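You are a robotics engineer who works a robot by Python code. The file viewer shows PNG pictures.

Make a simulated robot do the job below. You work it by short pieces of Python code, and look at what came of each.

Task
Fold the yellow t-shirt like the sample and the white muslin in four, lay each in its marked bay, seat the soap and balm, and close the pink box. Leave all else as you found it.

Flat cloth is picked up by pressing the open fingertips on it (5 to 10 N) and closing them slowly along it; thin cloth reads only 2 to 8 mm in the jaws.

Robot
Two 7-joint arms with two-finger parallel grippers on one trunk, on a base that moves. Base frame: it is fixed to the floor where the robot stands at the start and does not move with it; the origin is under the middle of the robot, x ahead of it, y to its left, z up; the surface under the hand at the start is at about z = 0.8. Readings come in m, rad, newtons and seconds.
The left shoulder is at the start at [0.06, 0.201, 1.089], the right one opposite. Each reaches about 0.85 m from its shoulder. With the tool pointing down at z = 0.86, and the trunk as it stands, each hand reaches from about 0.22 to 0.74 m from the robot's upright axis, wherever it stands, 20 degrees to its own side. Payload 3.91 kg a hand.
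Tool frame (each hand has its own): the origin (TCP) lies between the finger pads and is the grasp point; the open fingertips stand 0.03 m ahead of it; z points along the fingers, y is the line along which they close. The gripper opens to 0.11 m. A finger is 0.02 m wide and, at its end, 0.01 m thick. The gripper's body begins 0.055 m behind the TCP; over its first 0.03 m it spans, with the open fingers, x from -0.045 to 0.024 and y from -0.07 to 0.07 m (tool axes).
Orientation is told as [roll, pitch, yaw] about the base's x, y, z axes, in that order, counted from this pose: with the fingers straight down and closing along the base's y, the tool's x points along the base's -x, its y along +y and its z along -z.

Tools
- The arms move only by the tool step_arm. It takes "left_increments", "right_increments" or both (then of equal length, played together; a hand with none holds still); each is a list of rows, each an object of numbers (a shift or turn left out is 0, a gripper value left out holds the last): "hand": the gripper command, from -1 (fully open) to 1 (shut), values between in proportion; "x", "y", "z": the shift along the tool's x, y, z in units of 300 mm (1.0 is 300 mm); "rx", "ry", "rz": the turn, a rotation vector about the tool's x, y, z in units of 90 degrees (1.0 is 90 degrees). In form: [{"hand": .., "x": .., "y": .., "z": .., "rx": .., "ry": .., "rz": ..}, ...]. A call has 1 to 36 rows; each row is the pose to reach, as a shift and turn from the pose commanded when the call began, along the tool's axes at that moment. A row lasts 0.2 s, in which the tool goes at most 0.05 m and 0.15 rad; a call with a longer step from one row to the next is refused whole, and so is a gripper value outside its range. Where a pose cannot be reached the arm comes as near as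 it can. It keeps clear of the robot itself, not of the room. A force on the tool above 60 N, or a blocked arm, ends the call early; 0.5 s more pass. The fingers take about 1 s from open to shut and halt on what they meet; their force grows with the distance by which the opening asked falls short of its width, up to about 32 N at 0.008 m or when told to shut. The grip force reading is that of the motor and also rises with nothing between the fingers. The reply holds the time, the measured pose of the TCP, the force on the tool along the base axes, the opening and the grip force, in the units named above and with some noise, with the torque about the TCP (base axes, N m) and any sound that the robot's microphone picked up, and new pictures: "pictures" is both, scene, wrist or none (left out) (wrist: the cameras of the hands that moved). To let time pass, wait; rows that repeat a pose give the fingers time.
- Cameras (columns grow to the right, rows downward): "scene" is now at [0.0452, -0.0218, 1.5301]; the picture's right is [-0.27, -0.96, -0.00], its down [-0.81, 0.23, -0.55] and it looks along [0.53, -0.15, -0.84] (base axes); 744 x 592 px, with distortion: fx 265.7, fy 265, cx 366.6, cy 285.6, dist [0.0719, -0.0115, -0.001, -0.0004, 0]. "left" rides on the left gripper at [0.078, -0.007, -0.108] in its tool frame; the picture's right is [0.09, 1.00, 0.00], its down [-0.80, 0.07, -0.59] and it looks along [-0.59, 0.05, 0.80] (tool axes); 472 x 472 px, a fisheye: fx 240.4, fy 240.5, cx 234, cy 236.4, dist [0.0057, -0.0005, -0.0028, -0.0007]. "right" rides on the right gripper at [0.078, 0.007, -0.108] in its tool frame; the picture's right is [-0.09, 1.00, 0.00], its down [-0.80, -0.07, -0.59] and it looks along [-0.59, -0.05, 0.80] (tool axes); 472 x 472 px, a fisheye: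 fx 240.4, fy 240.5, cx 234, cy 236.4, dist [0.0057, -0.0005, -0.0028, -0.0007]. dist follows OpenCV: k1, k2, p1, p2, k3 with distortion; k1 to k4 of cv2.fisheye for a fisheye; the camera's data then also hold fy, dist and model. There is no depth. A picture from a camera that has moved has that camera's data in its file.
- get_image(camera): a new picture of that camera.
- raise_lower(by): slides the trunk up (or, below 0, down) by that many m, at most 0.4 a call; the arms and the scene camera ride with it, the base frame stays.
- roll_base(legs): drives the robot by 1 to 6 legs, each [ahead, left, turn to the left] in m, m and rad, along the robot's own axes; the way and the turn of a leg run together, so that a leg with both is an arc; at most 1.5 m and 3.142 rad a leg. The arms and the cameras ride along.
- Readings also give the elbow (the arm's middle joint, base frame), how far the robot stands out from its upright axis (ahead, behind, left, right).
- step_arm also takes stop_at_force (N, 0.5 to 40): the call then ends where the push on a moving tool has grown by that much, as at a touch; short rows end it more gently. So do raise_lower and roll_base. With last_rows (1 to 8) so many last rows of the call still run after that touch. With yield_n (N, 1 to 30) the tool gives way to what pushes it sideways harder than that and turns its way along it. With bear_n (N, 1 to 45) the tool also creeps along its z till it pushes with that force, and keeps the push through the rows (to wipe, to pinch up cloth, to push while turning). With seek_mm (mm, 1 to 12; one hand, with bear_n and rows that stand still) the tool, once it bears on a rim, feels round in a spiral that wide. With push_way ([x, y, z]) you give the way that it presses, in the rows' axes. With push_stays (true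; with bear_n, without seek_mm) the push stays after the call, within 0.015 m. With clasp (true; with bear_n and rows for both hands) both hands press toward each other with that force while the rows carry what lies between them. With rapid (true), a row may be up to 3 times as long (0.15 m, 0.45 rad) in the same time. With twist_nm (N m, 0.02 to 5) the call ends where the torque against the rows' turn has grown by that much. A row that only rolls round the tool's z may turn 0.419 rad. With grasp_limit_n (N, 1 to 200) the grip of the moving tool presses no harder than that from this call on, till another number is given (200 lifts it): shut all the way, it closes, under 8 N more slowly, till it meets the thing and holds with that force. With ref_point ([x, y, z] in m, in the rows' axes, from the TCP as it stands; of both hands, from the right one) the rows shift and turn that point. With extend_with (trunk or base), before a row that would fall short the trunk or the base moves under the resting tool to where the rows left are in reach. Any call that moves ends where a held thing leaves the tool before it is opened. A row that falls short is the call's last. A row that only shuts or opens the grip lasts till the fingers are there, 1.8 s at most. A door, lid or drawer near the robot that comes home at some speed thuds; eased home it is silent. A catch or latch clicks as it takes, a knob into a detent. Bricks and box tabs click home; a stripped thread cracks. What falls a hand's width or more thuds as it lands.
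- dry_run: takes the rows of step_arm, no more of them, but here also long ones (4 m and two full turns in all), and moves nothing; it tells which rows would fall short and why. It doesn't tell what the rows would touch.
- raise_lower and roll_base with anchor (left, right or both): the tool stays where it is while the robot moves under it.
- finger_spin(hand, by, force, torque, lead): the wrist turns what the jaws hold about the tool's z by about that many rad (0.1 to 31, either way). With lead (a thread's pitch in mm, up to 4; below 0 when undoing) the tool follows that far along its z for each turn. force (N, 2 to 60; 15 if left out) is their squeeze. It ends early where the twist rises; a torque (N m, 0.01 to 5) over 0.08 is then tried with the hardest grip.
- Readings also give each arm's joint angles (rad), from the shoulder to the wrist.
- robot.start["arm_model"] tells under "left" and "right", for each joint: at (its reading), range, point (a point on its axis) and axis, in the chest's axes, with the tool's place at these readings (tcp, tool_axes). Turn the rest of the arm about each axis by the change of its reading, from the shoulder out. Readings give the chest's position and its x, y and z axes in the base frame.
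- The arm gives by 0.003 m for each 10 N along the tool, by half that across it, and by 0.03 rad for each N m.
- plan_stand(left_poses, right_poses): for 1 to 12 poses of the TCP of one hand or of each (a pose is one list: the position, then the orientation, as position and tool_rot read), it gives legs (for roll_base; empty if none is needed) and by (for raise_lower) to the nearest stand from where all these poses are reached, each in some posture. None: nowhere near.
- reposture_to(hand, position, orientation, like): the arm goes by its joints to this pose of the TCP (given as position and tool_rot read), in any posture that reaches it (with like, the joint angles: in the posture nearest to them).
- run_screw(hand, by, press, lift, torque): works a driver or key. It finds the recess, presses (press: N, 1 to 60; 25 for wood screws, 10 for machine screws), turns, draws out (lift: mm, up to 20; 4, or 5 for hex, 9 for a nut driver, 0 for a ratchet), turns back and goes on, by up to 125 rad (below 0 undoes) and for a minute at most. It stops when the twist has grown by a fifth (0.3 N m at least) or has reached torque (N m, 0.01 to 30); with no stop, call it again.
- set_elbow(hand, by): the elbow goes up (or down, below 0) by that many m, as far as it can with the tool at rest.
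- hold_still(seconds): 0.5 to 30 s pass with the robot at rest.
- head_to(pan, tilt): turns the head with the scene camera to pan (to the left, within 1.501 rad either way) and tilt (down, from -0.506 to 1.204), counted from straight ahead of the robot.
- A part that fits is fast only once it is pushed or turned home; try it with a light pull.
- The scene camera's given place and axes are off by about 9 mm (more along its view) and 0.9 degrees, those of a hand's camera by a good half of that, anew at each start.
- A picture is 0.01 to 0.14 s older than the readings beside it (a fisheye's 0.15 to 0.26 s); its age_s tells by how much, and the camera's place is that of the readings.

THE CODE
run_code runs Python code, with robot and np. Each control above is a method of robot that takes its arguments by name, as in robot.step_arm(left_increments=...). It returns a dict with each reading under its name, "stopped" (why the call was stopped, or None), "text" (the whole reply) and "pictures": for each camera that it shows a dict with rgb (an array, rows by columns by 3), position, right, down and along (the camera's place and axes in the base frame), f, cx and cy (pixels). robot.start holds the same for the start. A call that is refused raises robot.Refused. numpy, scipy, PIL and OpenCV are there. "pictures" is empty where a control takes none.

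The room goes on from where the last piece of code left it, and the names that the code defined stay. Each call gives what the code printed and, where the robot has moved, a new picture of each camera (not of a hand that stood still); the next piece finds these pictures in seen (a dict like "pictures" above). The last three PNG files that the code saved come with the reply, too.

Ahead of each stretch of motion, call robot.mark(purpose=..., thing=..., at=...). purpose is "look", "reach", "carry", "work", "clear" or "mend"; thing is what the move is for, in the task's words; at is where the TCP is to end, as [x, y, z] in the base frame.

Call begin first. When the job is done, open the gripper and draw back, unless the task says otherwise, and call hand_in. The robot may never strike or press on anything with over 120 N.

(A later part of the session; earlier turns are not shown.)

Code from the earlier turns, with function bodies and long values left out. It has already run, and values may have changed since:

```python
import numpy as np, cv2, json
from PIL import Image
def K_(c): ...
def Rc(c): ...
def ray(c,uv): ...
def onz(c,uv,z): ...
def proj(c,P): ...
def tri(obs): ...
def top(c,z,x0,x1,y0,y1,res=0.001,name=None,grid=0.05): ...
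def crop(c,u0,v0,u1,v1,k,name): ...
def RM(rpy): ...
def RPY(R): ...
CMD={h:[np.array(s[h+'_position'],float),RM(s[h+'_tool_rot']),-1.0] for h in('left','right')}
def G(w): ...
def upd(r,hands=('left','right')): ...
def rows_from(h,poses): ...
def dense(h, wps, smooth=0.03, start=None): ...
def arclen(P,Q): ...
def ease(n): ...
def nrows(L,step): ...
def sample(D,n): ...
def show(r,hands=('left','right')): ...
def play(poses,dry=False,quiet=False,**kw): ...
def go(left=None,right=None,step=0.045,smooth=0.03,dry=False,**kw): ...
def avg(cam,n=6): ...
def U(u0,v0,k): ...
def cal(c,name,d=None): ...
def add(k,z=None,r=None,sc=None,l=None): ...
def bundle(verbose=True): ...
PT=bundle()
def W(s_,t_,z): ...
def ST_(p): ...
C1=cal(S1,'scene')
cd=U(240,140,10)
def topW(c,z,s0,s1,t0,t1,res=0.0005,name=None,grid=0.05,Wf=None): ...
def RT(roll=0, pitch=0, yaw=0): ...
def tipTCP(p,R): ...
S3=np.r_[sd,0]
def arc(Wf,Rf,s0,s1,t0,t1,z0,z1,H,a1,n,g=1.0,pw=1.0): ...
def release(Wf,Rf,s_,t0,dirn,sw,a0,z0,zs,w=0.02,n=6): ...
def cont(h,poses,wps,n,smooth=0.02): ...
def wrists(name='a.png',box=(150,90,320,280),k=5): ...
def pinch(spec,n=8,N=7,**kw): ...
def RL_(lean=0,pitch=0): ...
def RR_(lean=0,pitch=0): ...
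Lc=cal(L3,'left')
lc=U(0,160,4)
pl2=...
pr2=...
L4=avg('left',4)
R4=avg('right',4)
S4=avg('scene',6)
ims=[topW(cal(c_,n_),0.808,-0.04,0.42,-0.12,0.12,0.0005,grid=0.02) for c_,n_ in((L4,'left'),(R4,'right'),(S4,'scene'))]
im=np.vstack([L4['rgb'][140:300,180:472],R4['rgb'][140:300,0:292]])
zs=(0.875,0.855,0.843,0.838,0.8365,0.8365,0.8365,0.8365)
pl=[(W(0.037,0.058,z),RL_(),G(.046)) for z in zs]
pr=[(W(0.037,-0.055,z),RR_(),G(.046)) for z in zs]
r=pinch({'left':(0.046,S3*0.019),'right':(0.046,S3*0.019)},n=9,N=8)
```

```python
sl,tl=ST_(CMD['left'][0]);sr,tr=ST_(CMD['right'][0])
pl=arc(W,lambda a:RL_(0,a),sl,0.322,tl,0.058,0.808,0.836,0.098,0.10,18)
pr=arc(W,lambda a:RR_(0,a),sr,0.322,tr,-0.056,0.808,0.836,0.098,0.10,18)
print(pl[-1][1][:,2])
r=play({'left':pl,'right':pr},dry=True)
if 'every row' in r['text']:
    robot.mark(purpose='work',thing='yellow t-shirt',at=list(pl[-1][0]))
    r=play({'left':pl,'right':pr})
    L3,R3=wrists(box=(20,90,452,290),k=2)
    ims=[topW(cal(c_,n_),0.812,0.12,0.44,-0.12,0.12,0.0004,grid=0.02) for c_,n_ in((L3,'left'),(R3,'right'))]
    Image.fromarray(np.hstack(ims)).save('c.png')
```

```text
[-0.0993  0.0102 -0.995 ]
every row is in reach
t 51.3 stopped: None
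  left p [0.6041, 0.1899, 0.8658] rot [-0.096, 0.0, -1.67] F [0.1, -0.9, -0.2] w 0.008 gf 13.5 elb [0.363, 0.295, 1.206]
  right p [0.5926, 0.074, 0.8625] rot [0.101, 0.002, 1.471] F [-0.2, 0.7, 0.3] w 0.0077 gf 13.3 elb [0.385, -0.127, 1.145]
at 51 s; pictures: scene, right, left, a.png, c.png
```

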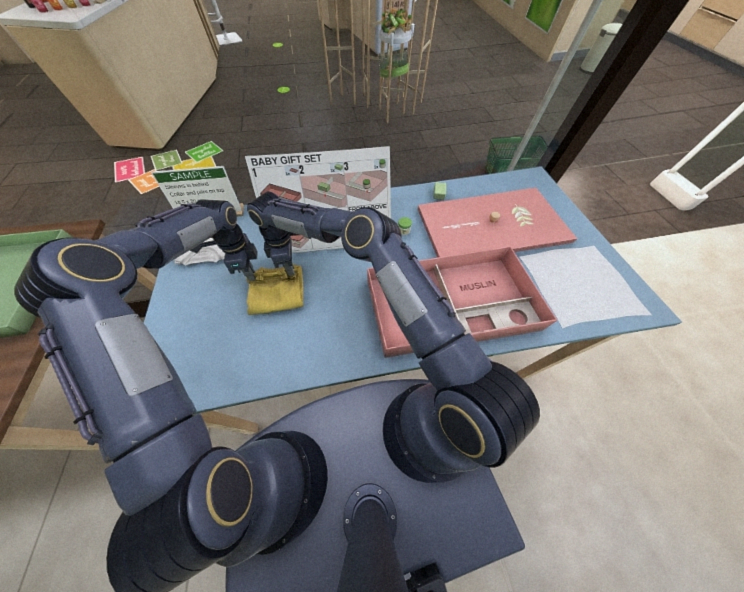

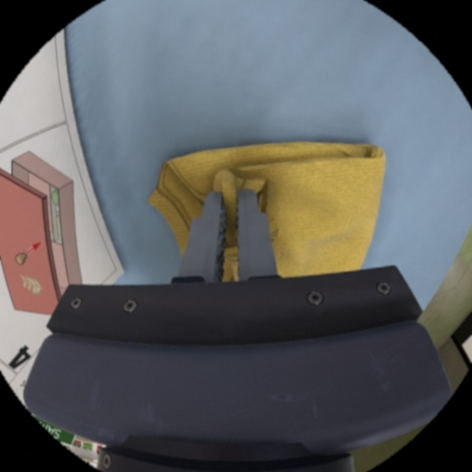

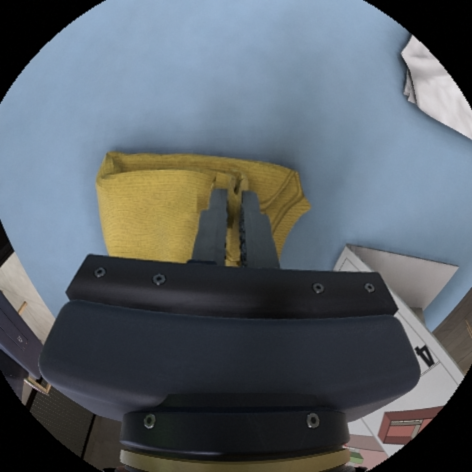

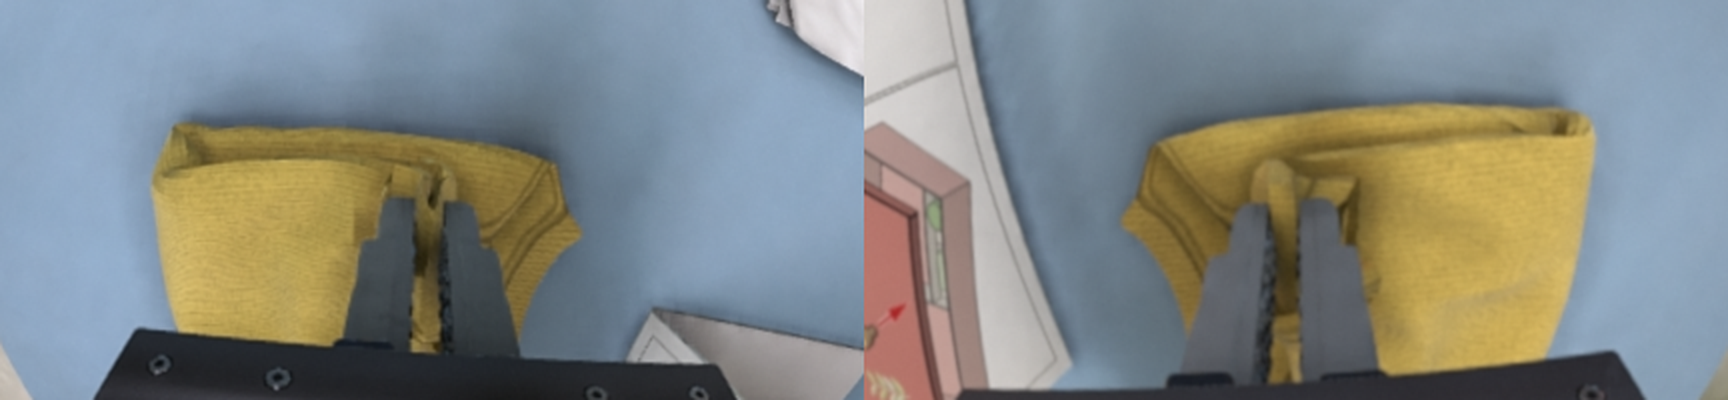

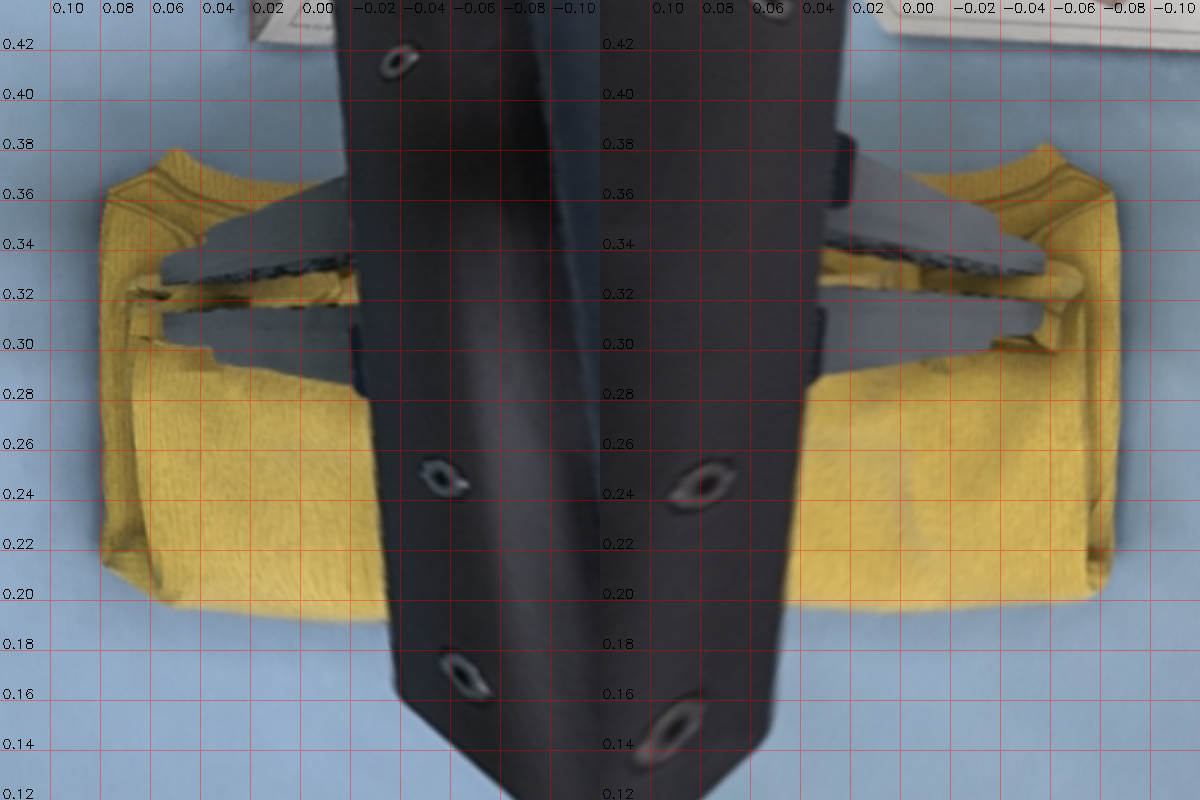

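```python
def seq(Rf,t_):
    o=[]
    for s_,z,a,g in((0.316,0.834,0.08,1),(0.308,0.831,0.06,1),(0.304,0.829,0.05,1),(0.304,0.830,0.05,G(.03)),(0.305,0.836,0.04,G(.03))):
        R=Rf(0,a);o.append((tipTCP(W(s_,t_,z),R),R,g))
    return o
pl=cont('left',seq(RL_,0.058),[(W(0.30,0.058,0.915),RL_(),G(.035)),(W(0.212,0.058,0.90),RL_(),G(.044))],6)
pr=cont('right',seq(RR_,-0.056),[(W(0.30,-0.057,0.915),RR_(),G(.035)),(W(0.212,-0.058,0.90),RR_(),G(.044))],6)
robot.mark(purpose='clear',thing='yellow t-shirt',at=list(pl[-1][0]))
r=play({'left':pl,'right':pr})
L3,R3=wrists(box=(60,110,412,300),k=2)
S4=avg('scene',6)
ims=[topW(cal(c_,n_),0.812,0.14,0.42,-0.11,0.11,0.0004,grid=0.02) for c_,n_ in((L3,'left'),(R3,'right'),(S4,'scene'))]
Image.fromarray(np.hstack(ims)).save('c.png')
```

```text
t 54.0 stopped: None
  left p [0.4913, 0.2013, 0.8991] rot [0.005, 0.0, -1.674] F [0.3, 0.2, 0.2] w 0.043 gf 0.1 elb [0.2881, 0.338, 1.298]
  right p [0.4799, 0.0835, 0.8967] rot [0.002, 0.009, 1.47] F [0.0, -0.3, 0.1] w 0.0435 gf 0.0 elb [0.361, -0.168, 1.239]
at 54 s; pictures: scene, right, left, a.png, c.png
```

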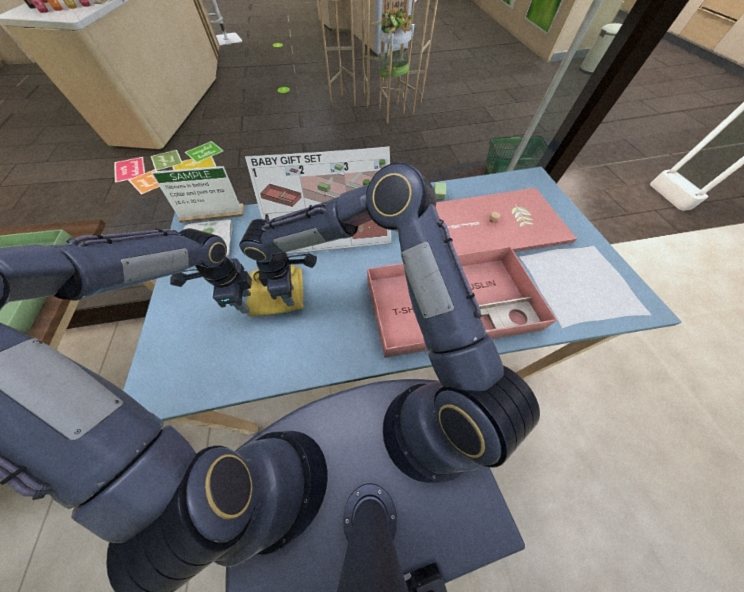

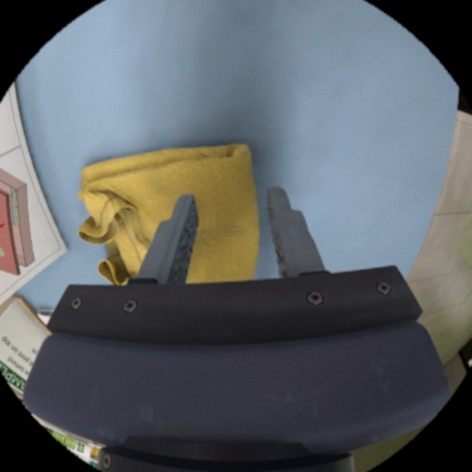

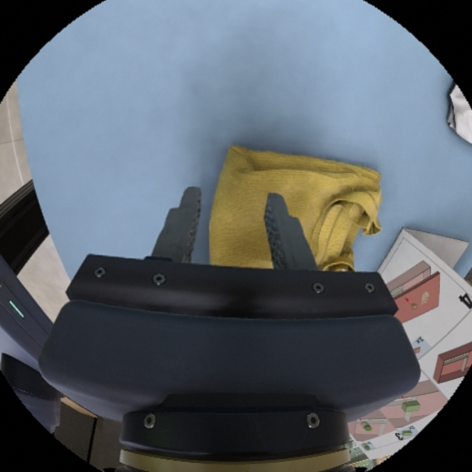

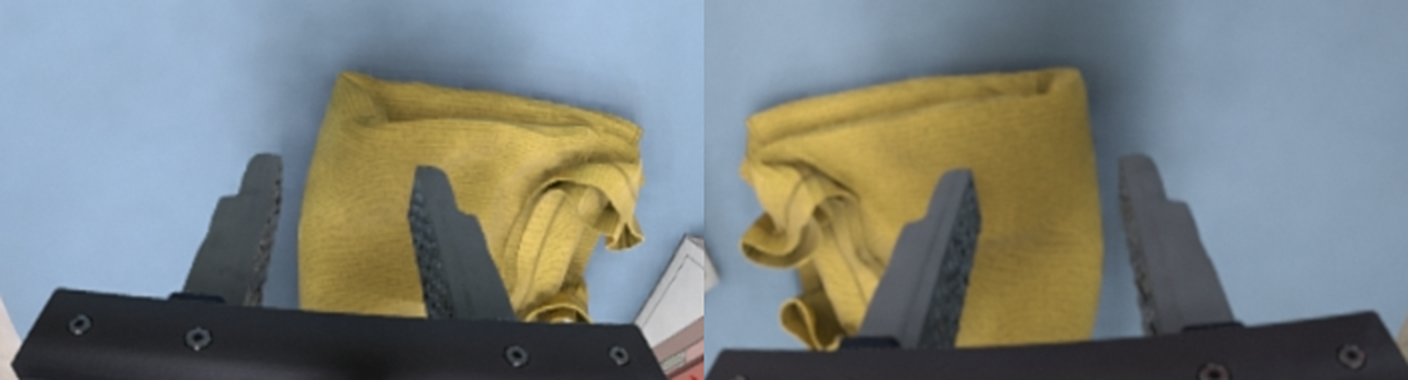

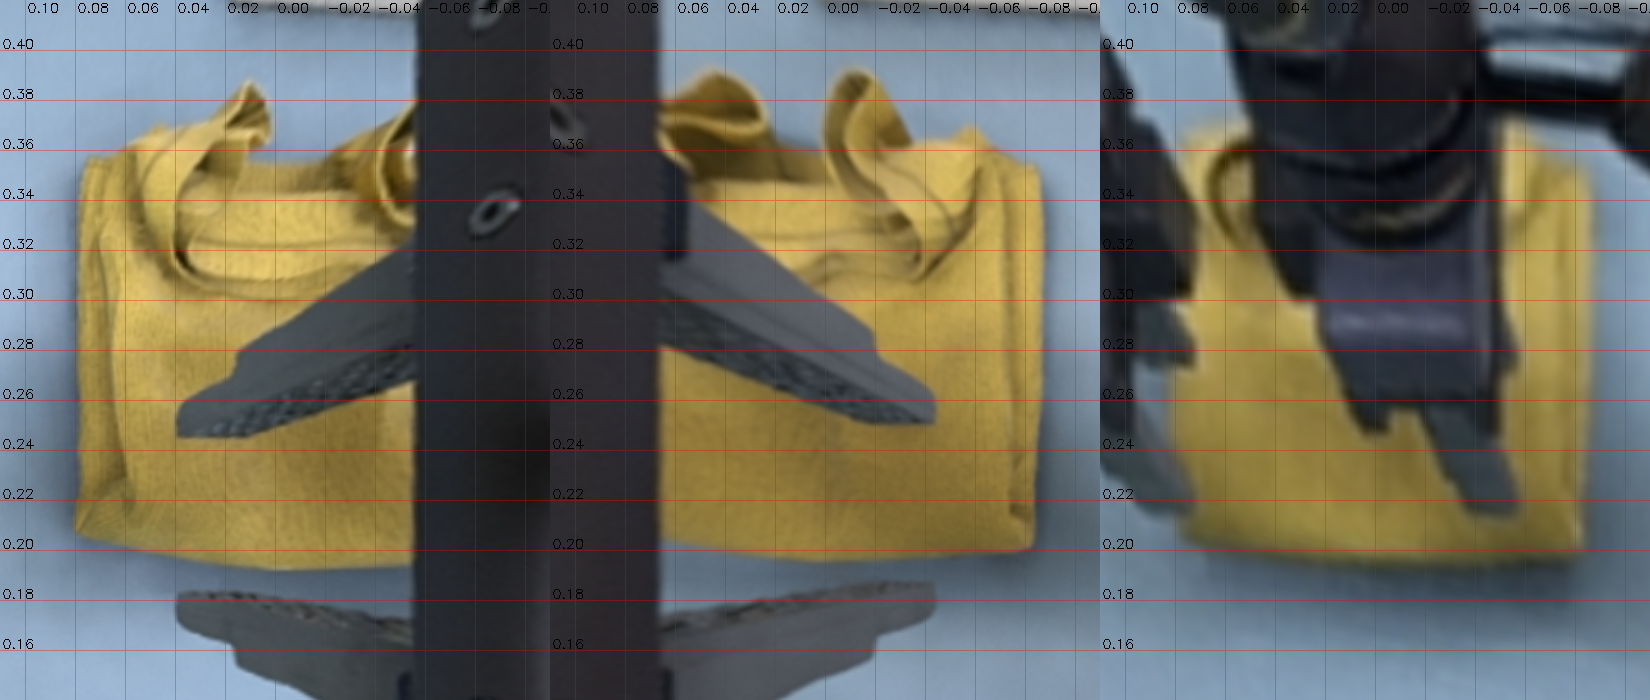

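```python
def pinch(spec,n=6,N=7,**kw):
    poses={}
    for h,(w,sh) in spec.items():
        p,R,_=CMD[h];L=[];we=0.014
        for i in range(1,n+5):
            L.append((p+np.array(sh)*np.clip((i-0.5)/(n+0.5),0,1),R,G(w+(we-w)*i/n) if i<=n else 1.0))
        poses[h]=L
    return play(poses,bear_n=N,**kw)
a=-0.17
zs=(0.85,0.83,0.817,0.811,0.809,0.809,0.809,0.809)
pl=[(tipTCP(W(0.214,0.058,z),RL_(0,a*min(1,(i+1)/2))),RL_(0,a*min(1,(i+1)/2)),G(.046)) for i,z in enumerate(zs)]
pr=[(tipTCP(W(0.213,-0.060,z),RR_(0,a*min(1,(i+1)/2))),RR_(0,a*min(1,(i+1)/2)),G(.046)) for i,z in enumerate(zs)]
robot.mark(purpose='reach',thing='yellow t-shirt',at=list(pl[-1][0]))
r=play({'left':pl[:3],'right':pr[:3]},quiet=True)
r=play({'left':pl[3:],'right':pr[3:]},bear_n=7)
L3,R3=wrists(box=(130,90,340,290),k=4)
def tip(h): return CMD[h][0]+CMD[h][1][:,2]*0.03
for h in CMD: print(h,ST_(tip(h)),tip(h)[2])
```

```text
t 56.3 stopped: None
  left p [0.4894, 0.2013, 0.8353] rot [0.173, 0.002, -1.67] F [-0.5, 0.1, 7.7] w 0.0459 gf 0.2 elb [0.308, 0.325, 1.284]
  right p [0.476, 0.0822, 0.835] rot [-0.166, 0.005, 1.468] F [0.4, -0.3, 6.9] w 0.0463 gf 0.1 elb [0.36, -0.142, 1.232]
left [0.2161 0.0594] 0.8057478755394808
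right [ 0.2147 -0.0607] 0.8054127615493253
at 56 s; pictures: scene, right, left, a.png
```

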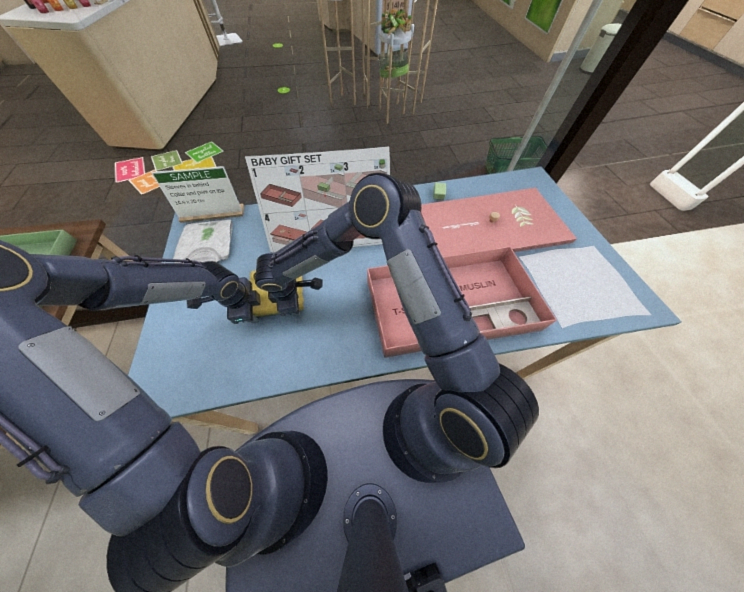

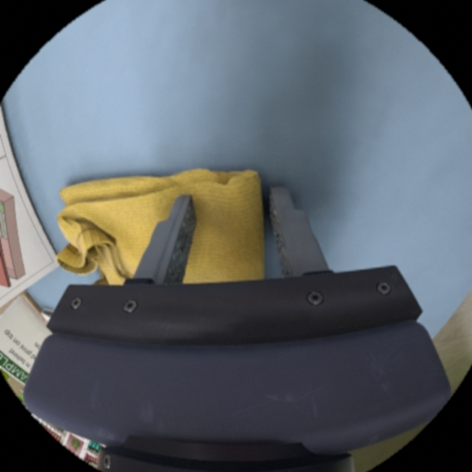

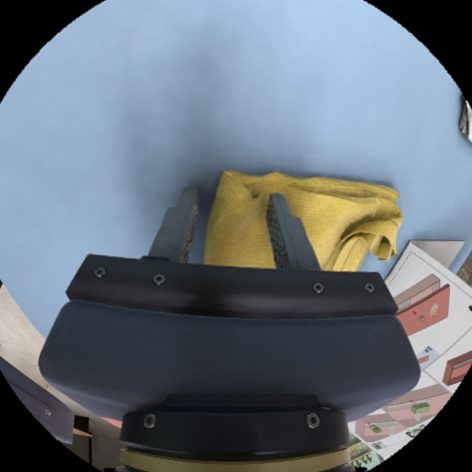

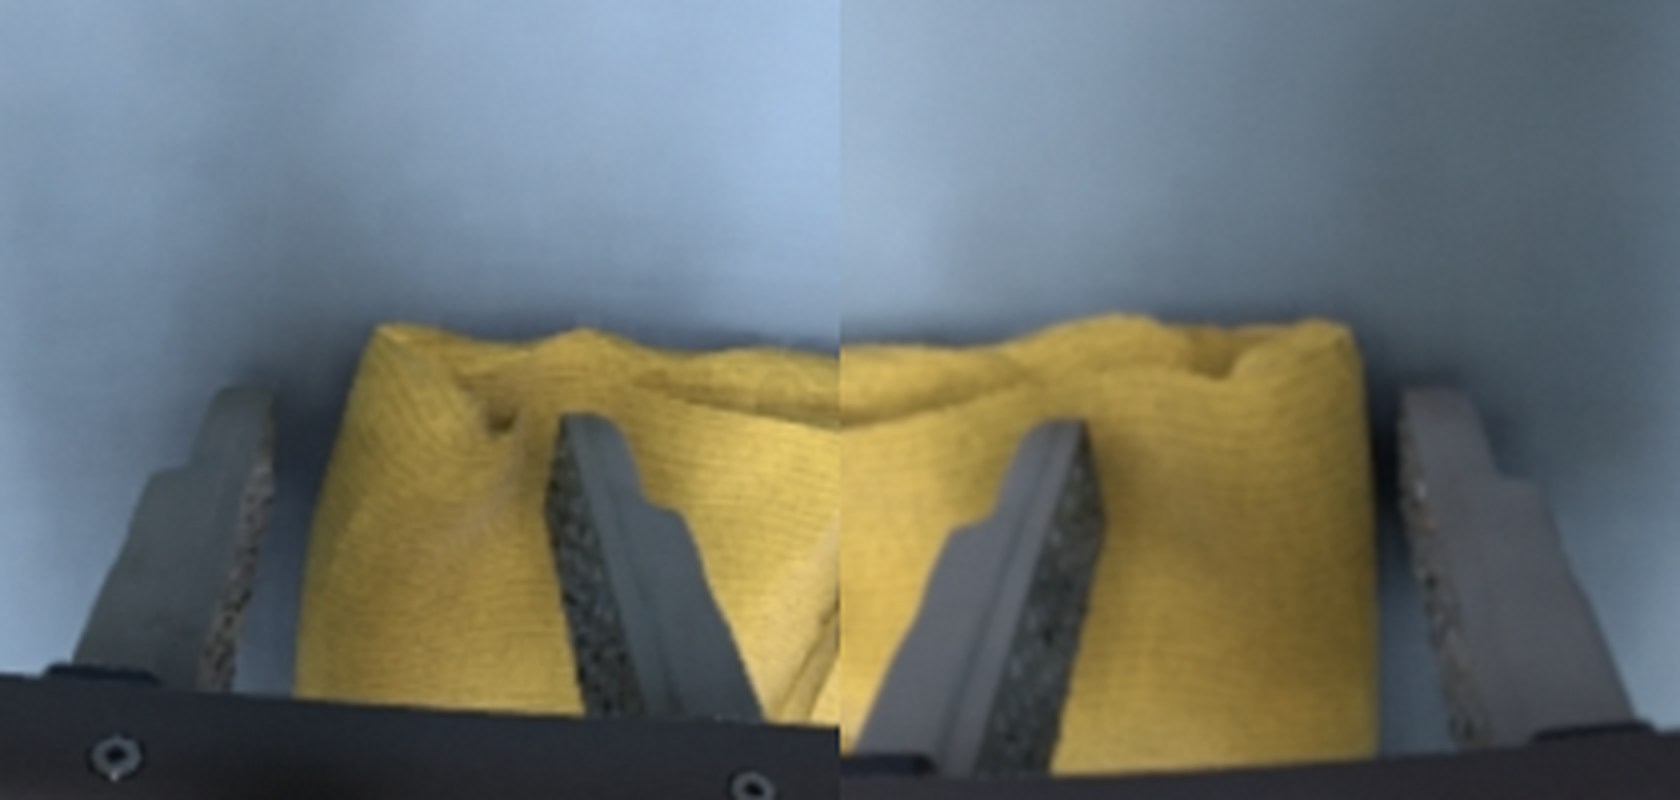

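```python
robot.mark(purpose='work',thing='yellow t-shirt',at=list(CMD['left'][0]+S3*0.015))
r=pinch({'left':(0.046,S3*0.015+np.array([0,0,0.002])),'right':(0.046,S3*0.015+np.array([0,0,0.002]))},n=7,N=7)
L3,R3=wrists(box=(130,90,340,290),k=4)
for h in CMD: print(h,ST_(tip(h)),tip(h)[2])
```

```text
t 58.7 stopped: None
  left p [0.5042, 0.1994, 0.8369] rot [0.178, -0.002, -1.669] F [-1.8, -0.1, 6.8] w 0.0099 gf 31.6 elb [0.311, 0.325, 1.278]
  right p [0.4904, 0.0813, 0.8372] rot [-0.173, 0.0, 1.473] F [-2.2, 0.4, 6.1] w 0.0092 gf 31.9 elb [0.362, -0.144, 1.229]
left [0.2312 0.0589] 0.8073740655316812
right [ 0.2294 -0.0599] 0.8076478164351334
at 60 s; pictures: scene, right, left, a.png
```

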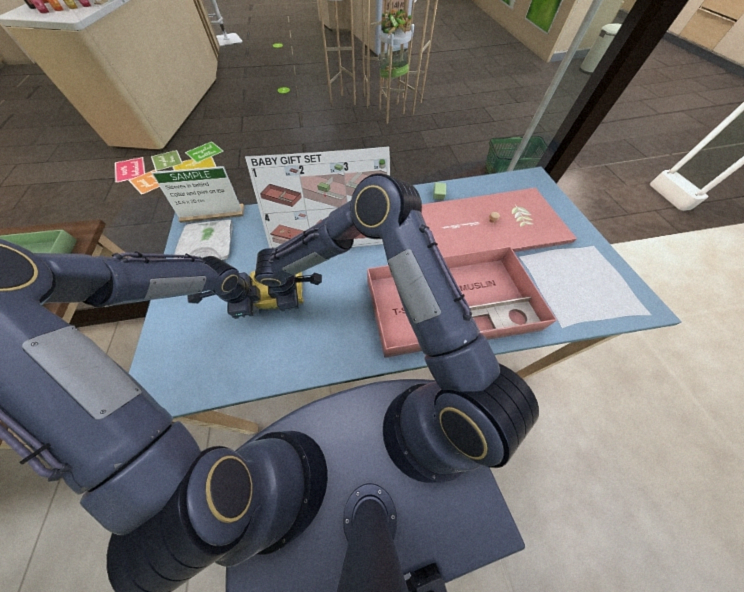

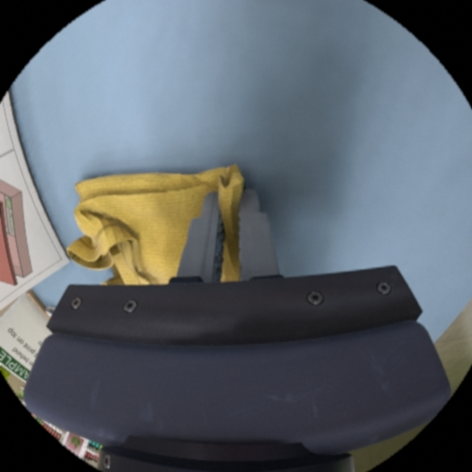

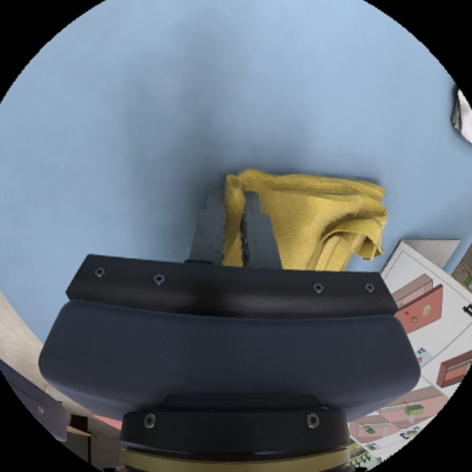

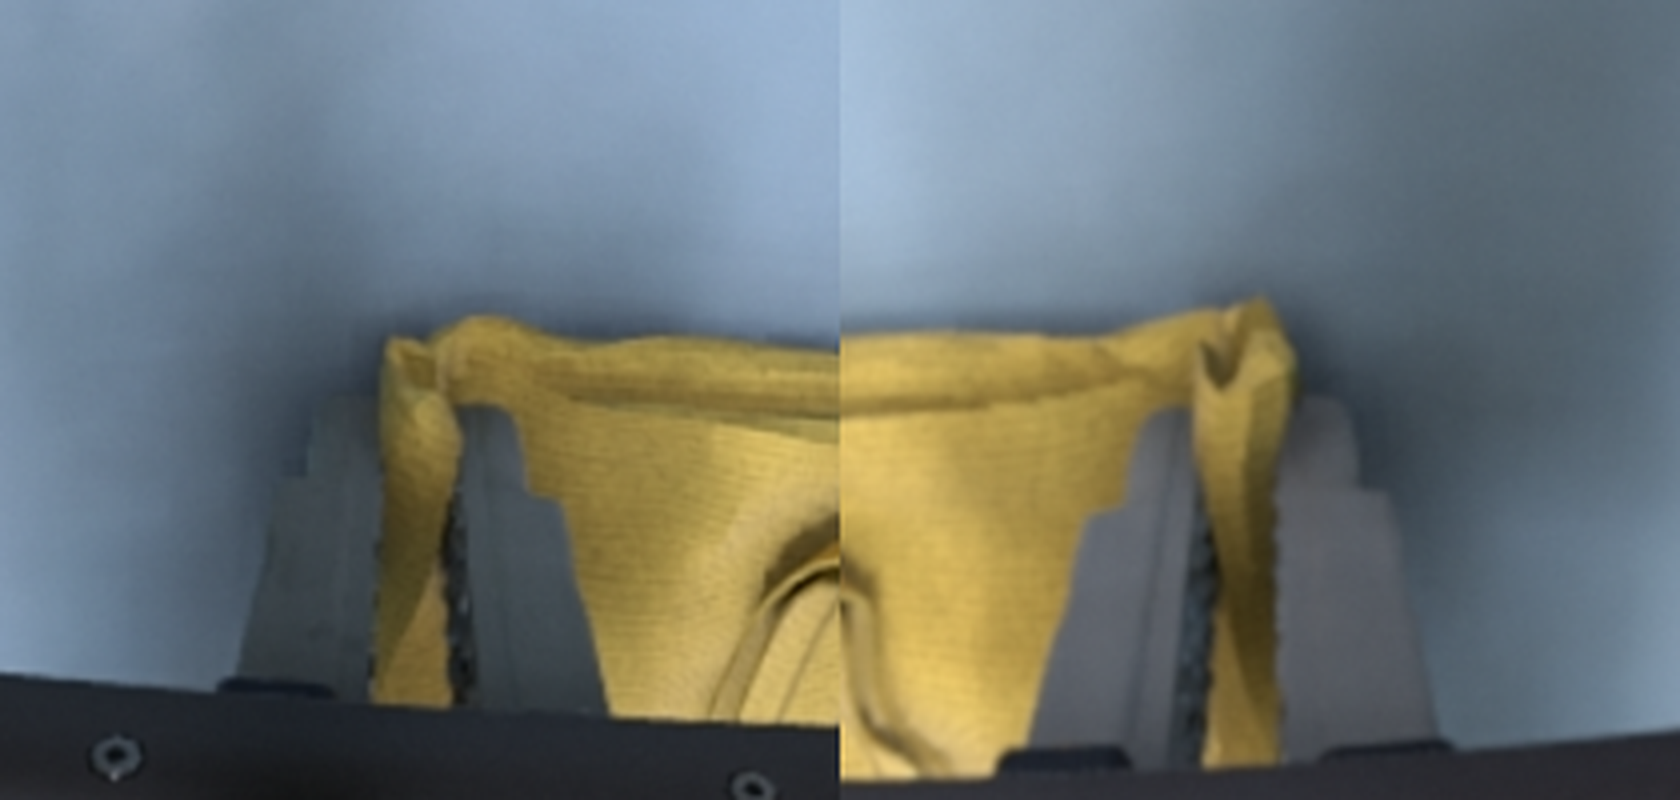

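```python
BO=PT['bNL'][:2].copy();vd=(PT['bNL']-PT['bNR']+PT['bFL']-PT['bFR'])[:2];vd/=np.linalg.norm(vd);ud=np.array([vd[1],-vd[0]]);BYAW=np.arctan2(ud[1],ud[0])
def B(u,v,z): return np.r_[BO+ud*u+vd*v,z]
def UV(p): return np.array([(p[:2]-BO)@ud,(p[:2]-BO)@vd])
print(BYAW,{k:UV(PT[k]) for k in('bNR','bFR','bFL','divF','balmH','soapFL','soapFR')})
def wp(p,R,g=None): return (tipTCP(p,R),R,g)
wl=[wp(W(0.265,0.059,0.90),RL_(0,-0.1)),wp(W(0.27,0.059,0.99),RL_()),wp(W(0.2,-0.08+0.06,1.07),RL_()),wp(B(0.075,-0.113+0.06,1.065),RL_())]
wr=[wp(W(0.265,-0.061,0.90),RR_(0,-0.1)),wp(W(0.27,-0.061,0.99),RR_()),wp(W(0.2,-0.08-0.06,1.07),RR_()),wp(B(0.075,-0.113-0.06,1.065),RR_())]
r=go(left=wl,right=wr,step=0.026,smooth=0.04,dry=True)
if 'every row' in r['text']:
    robot.mark(purpose='carry',thing='yellow t-shirt',at=list(wl[-1][0]))
    r=go(left=wl,right=wr,step=0.026,smooth=0.04)
    L3,R3=wrists(box=(100,60,370,300),k=3)
```

```text
-0.10769846647406371 {'bNR': array([ 0.0026, -0.4613]), 'bFR': array([ 0.2562, -0.4617]), 'bFL': array([ 0.2588, -0.003 ]), 'divF': array([ 0.2527, -0.226 ]), 'balmH': array([ 0.0451, -0.4045]), 'soapFL': array([ 0.0681, -0.2553]), 'soapFR': array([ 0.0692, -0.3282])}
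every row is in reach
t 69.7 stopped: None
  left p [0.3224, -0.1863, 1.0909] rot [0.002, 0.007, -1.67] F [0.3, 0.0, -0.2] w 0.0095 gf 29.6 elb [0.259, 0.114, 1.347]
  right p [0.3098, -0.3037, 1.0945] rot [0.003, 0.005, 1.461] F [-0.1, 0.2, -0.2] w 0.0087 gf 32.1 elb [0.019, -0.291, 1.412]
at 70 s; pictures: scene, right, left, a.png
```

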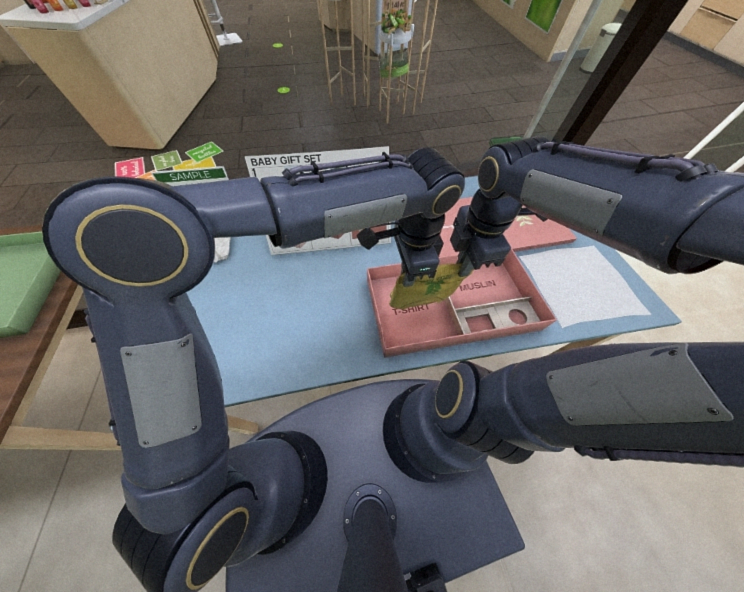

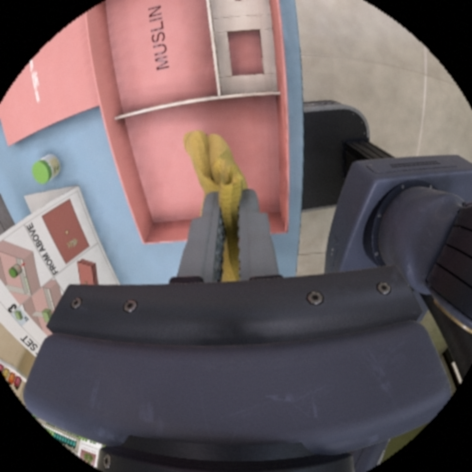

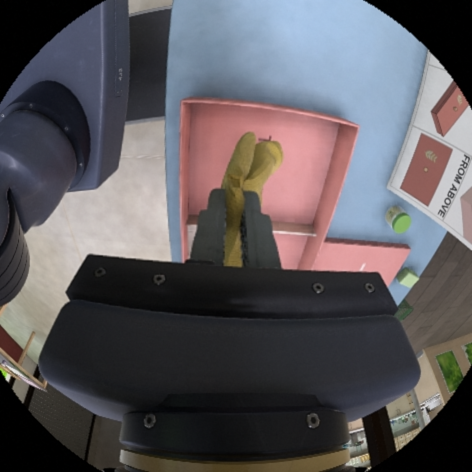

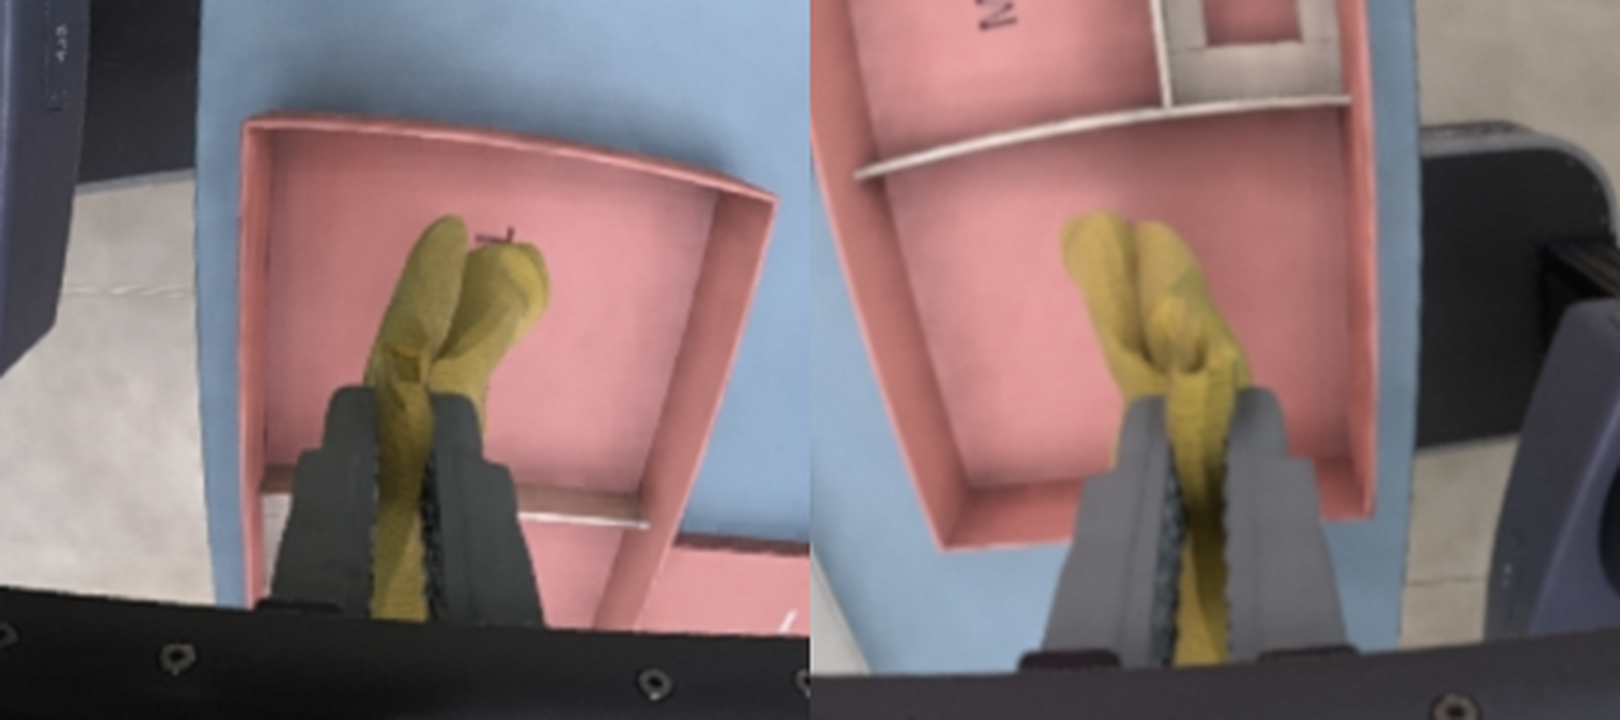

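```python
Lc=cal(L3,'left');Rcam=cal(R3,'right');w_=U(100,60,3)
for nm,c_,uv in(('L collar',Lc,(448,215)),('L hem',Lc,(510,243)),('L hem far',Lc,(549,285)),('R collar',Rcam,(1155-810,222)),('R hem',Rcam,(1100-810,212)),('R hem far',Rcam,(1062-810,240))):
    print(nm,[np.r_[UV(onz(c_,w_(*uv),z)[0]),z].round(3).tolist() for z in(0.89,0.91,0.94)])
S5=avg('scene',6);crop(S5,370,235,500,335,10,'a.png')
```

```text
L collar [[0.092, -0.04, 0.89], [0.09, -0.036, 0.91], [0.088, -0.031, 0.94]]
L hem [[0.12, -0.049, 0.89], [0.117, -0.045, 0.91], [0.112, -0.038, 0.94]]
L hem far [[0.141, -0.066, 0.89], [0.136, -0.061, 0.91], [0.129, -0.053, 0.94]]
R collar [[0.099, -0.182, 0.89], [0.097, -0.186, 0.91], [0.094, -0.192, 0.94]]
R hem [[0.121, -0.19, 0.89], [0.118, -0.193, 0.91], [0.112, -0.199, 0.94]]
R hem far [[0.14, -0.18, 0.89], [0.135, -0.184, 0.91], [0.128, -0.19, 0.94]]
at 70 s; pictures: a.png
```

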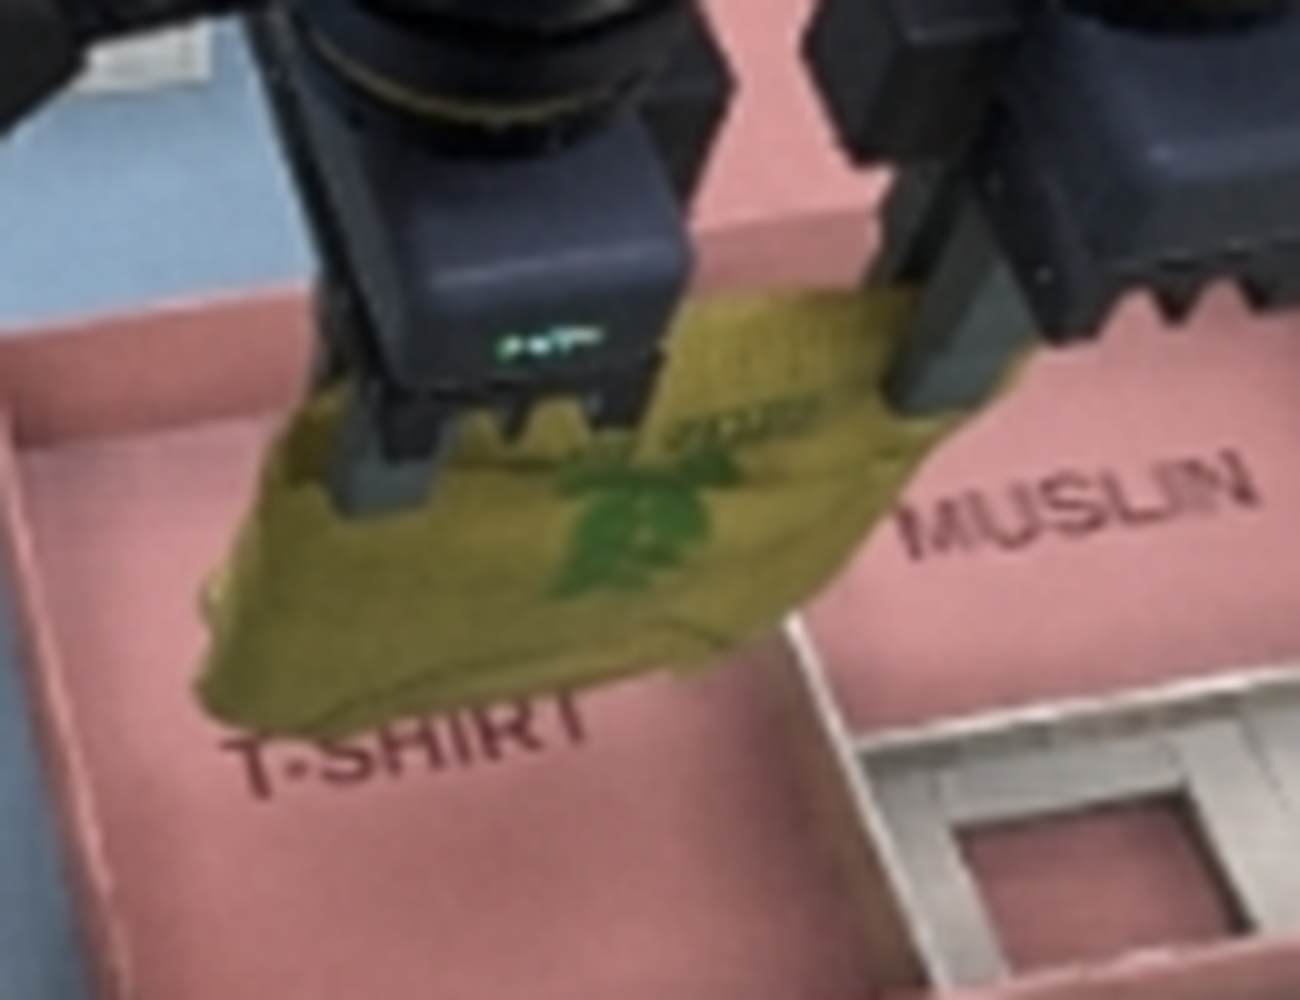

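```python
def both(u,z,a,g=None,vc=-0.113): return wp(B(u,vc+0.06,z),RL_(0,a),g),wp(B(u,vc-0.06,z),RR_(0,a),g)
w1=both(0.03,1.025,0.42)
r=go(left=[w1[0]],right=[w1[1]],step=0.028,dry=True)
if 'every row' in r['text']:
    robot.mark(purpose='carry',thing='yellow t-shirt',at=list(w1[0][0]))
    r=go(left=[w1[0]],right=[w1[1]],step=0.028)
    L3,R3=wrists(box=(100,60,370,300),k=3)
    S5=avg('scene',4);crop(S5,360,255,490,365,10,'b.png')
```

```text
every row is in reach
t 71.7 stopped: None
  left p [0.2911, -0.1817, 1.0529] rot [-0.426, -0.002, -1.677] F [0.0, -0.2, -0.3] w 0.0087 gf 27.5 elb [0.307, 0.109, 1.3]
  right p [0.2771, -0.2995, 1.0517] rot [0.422, 0.005, 1.466] F [0.0, 0.3, 0.1] w 0.0083 gf 30.4 elb [0.094, -0.337, 1.397]
at 72 s; pictures: scene, right, left, a.png, b.png
```

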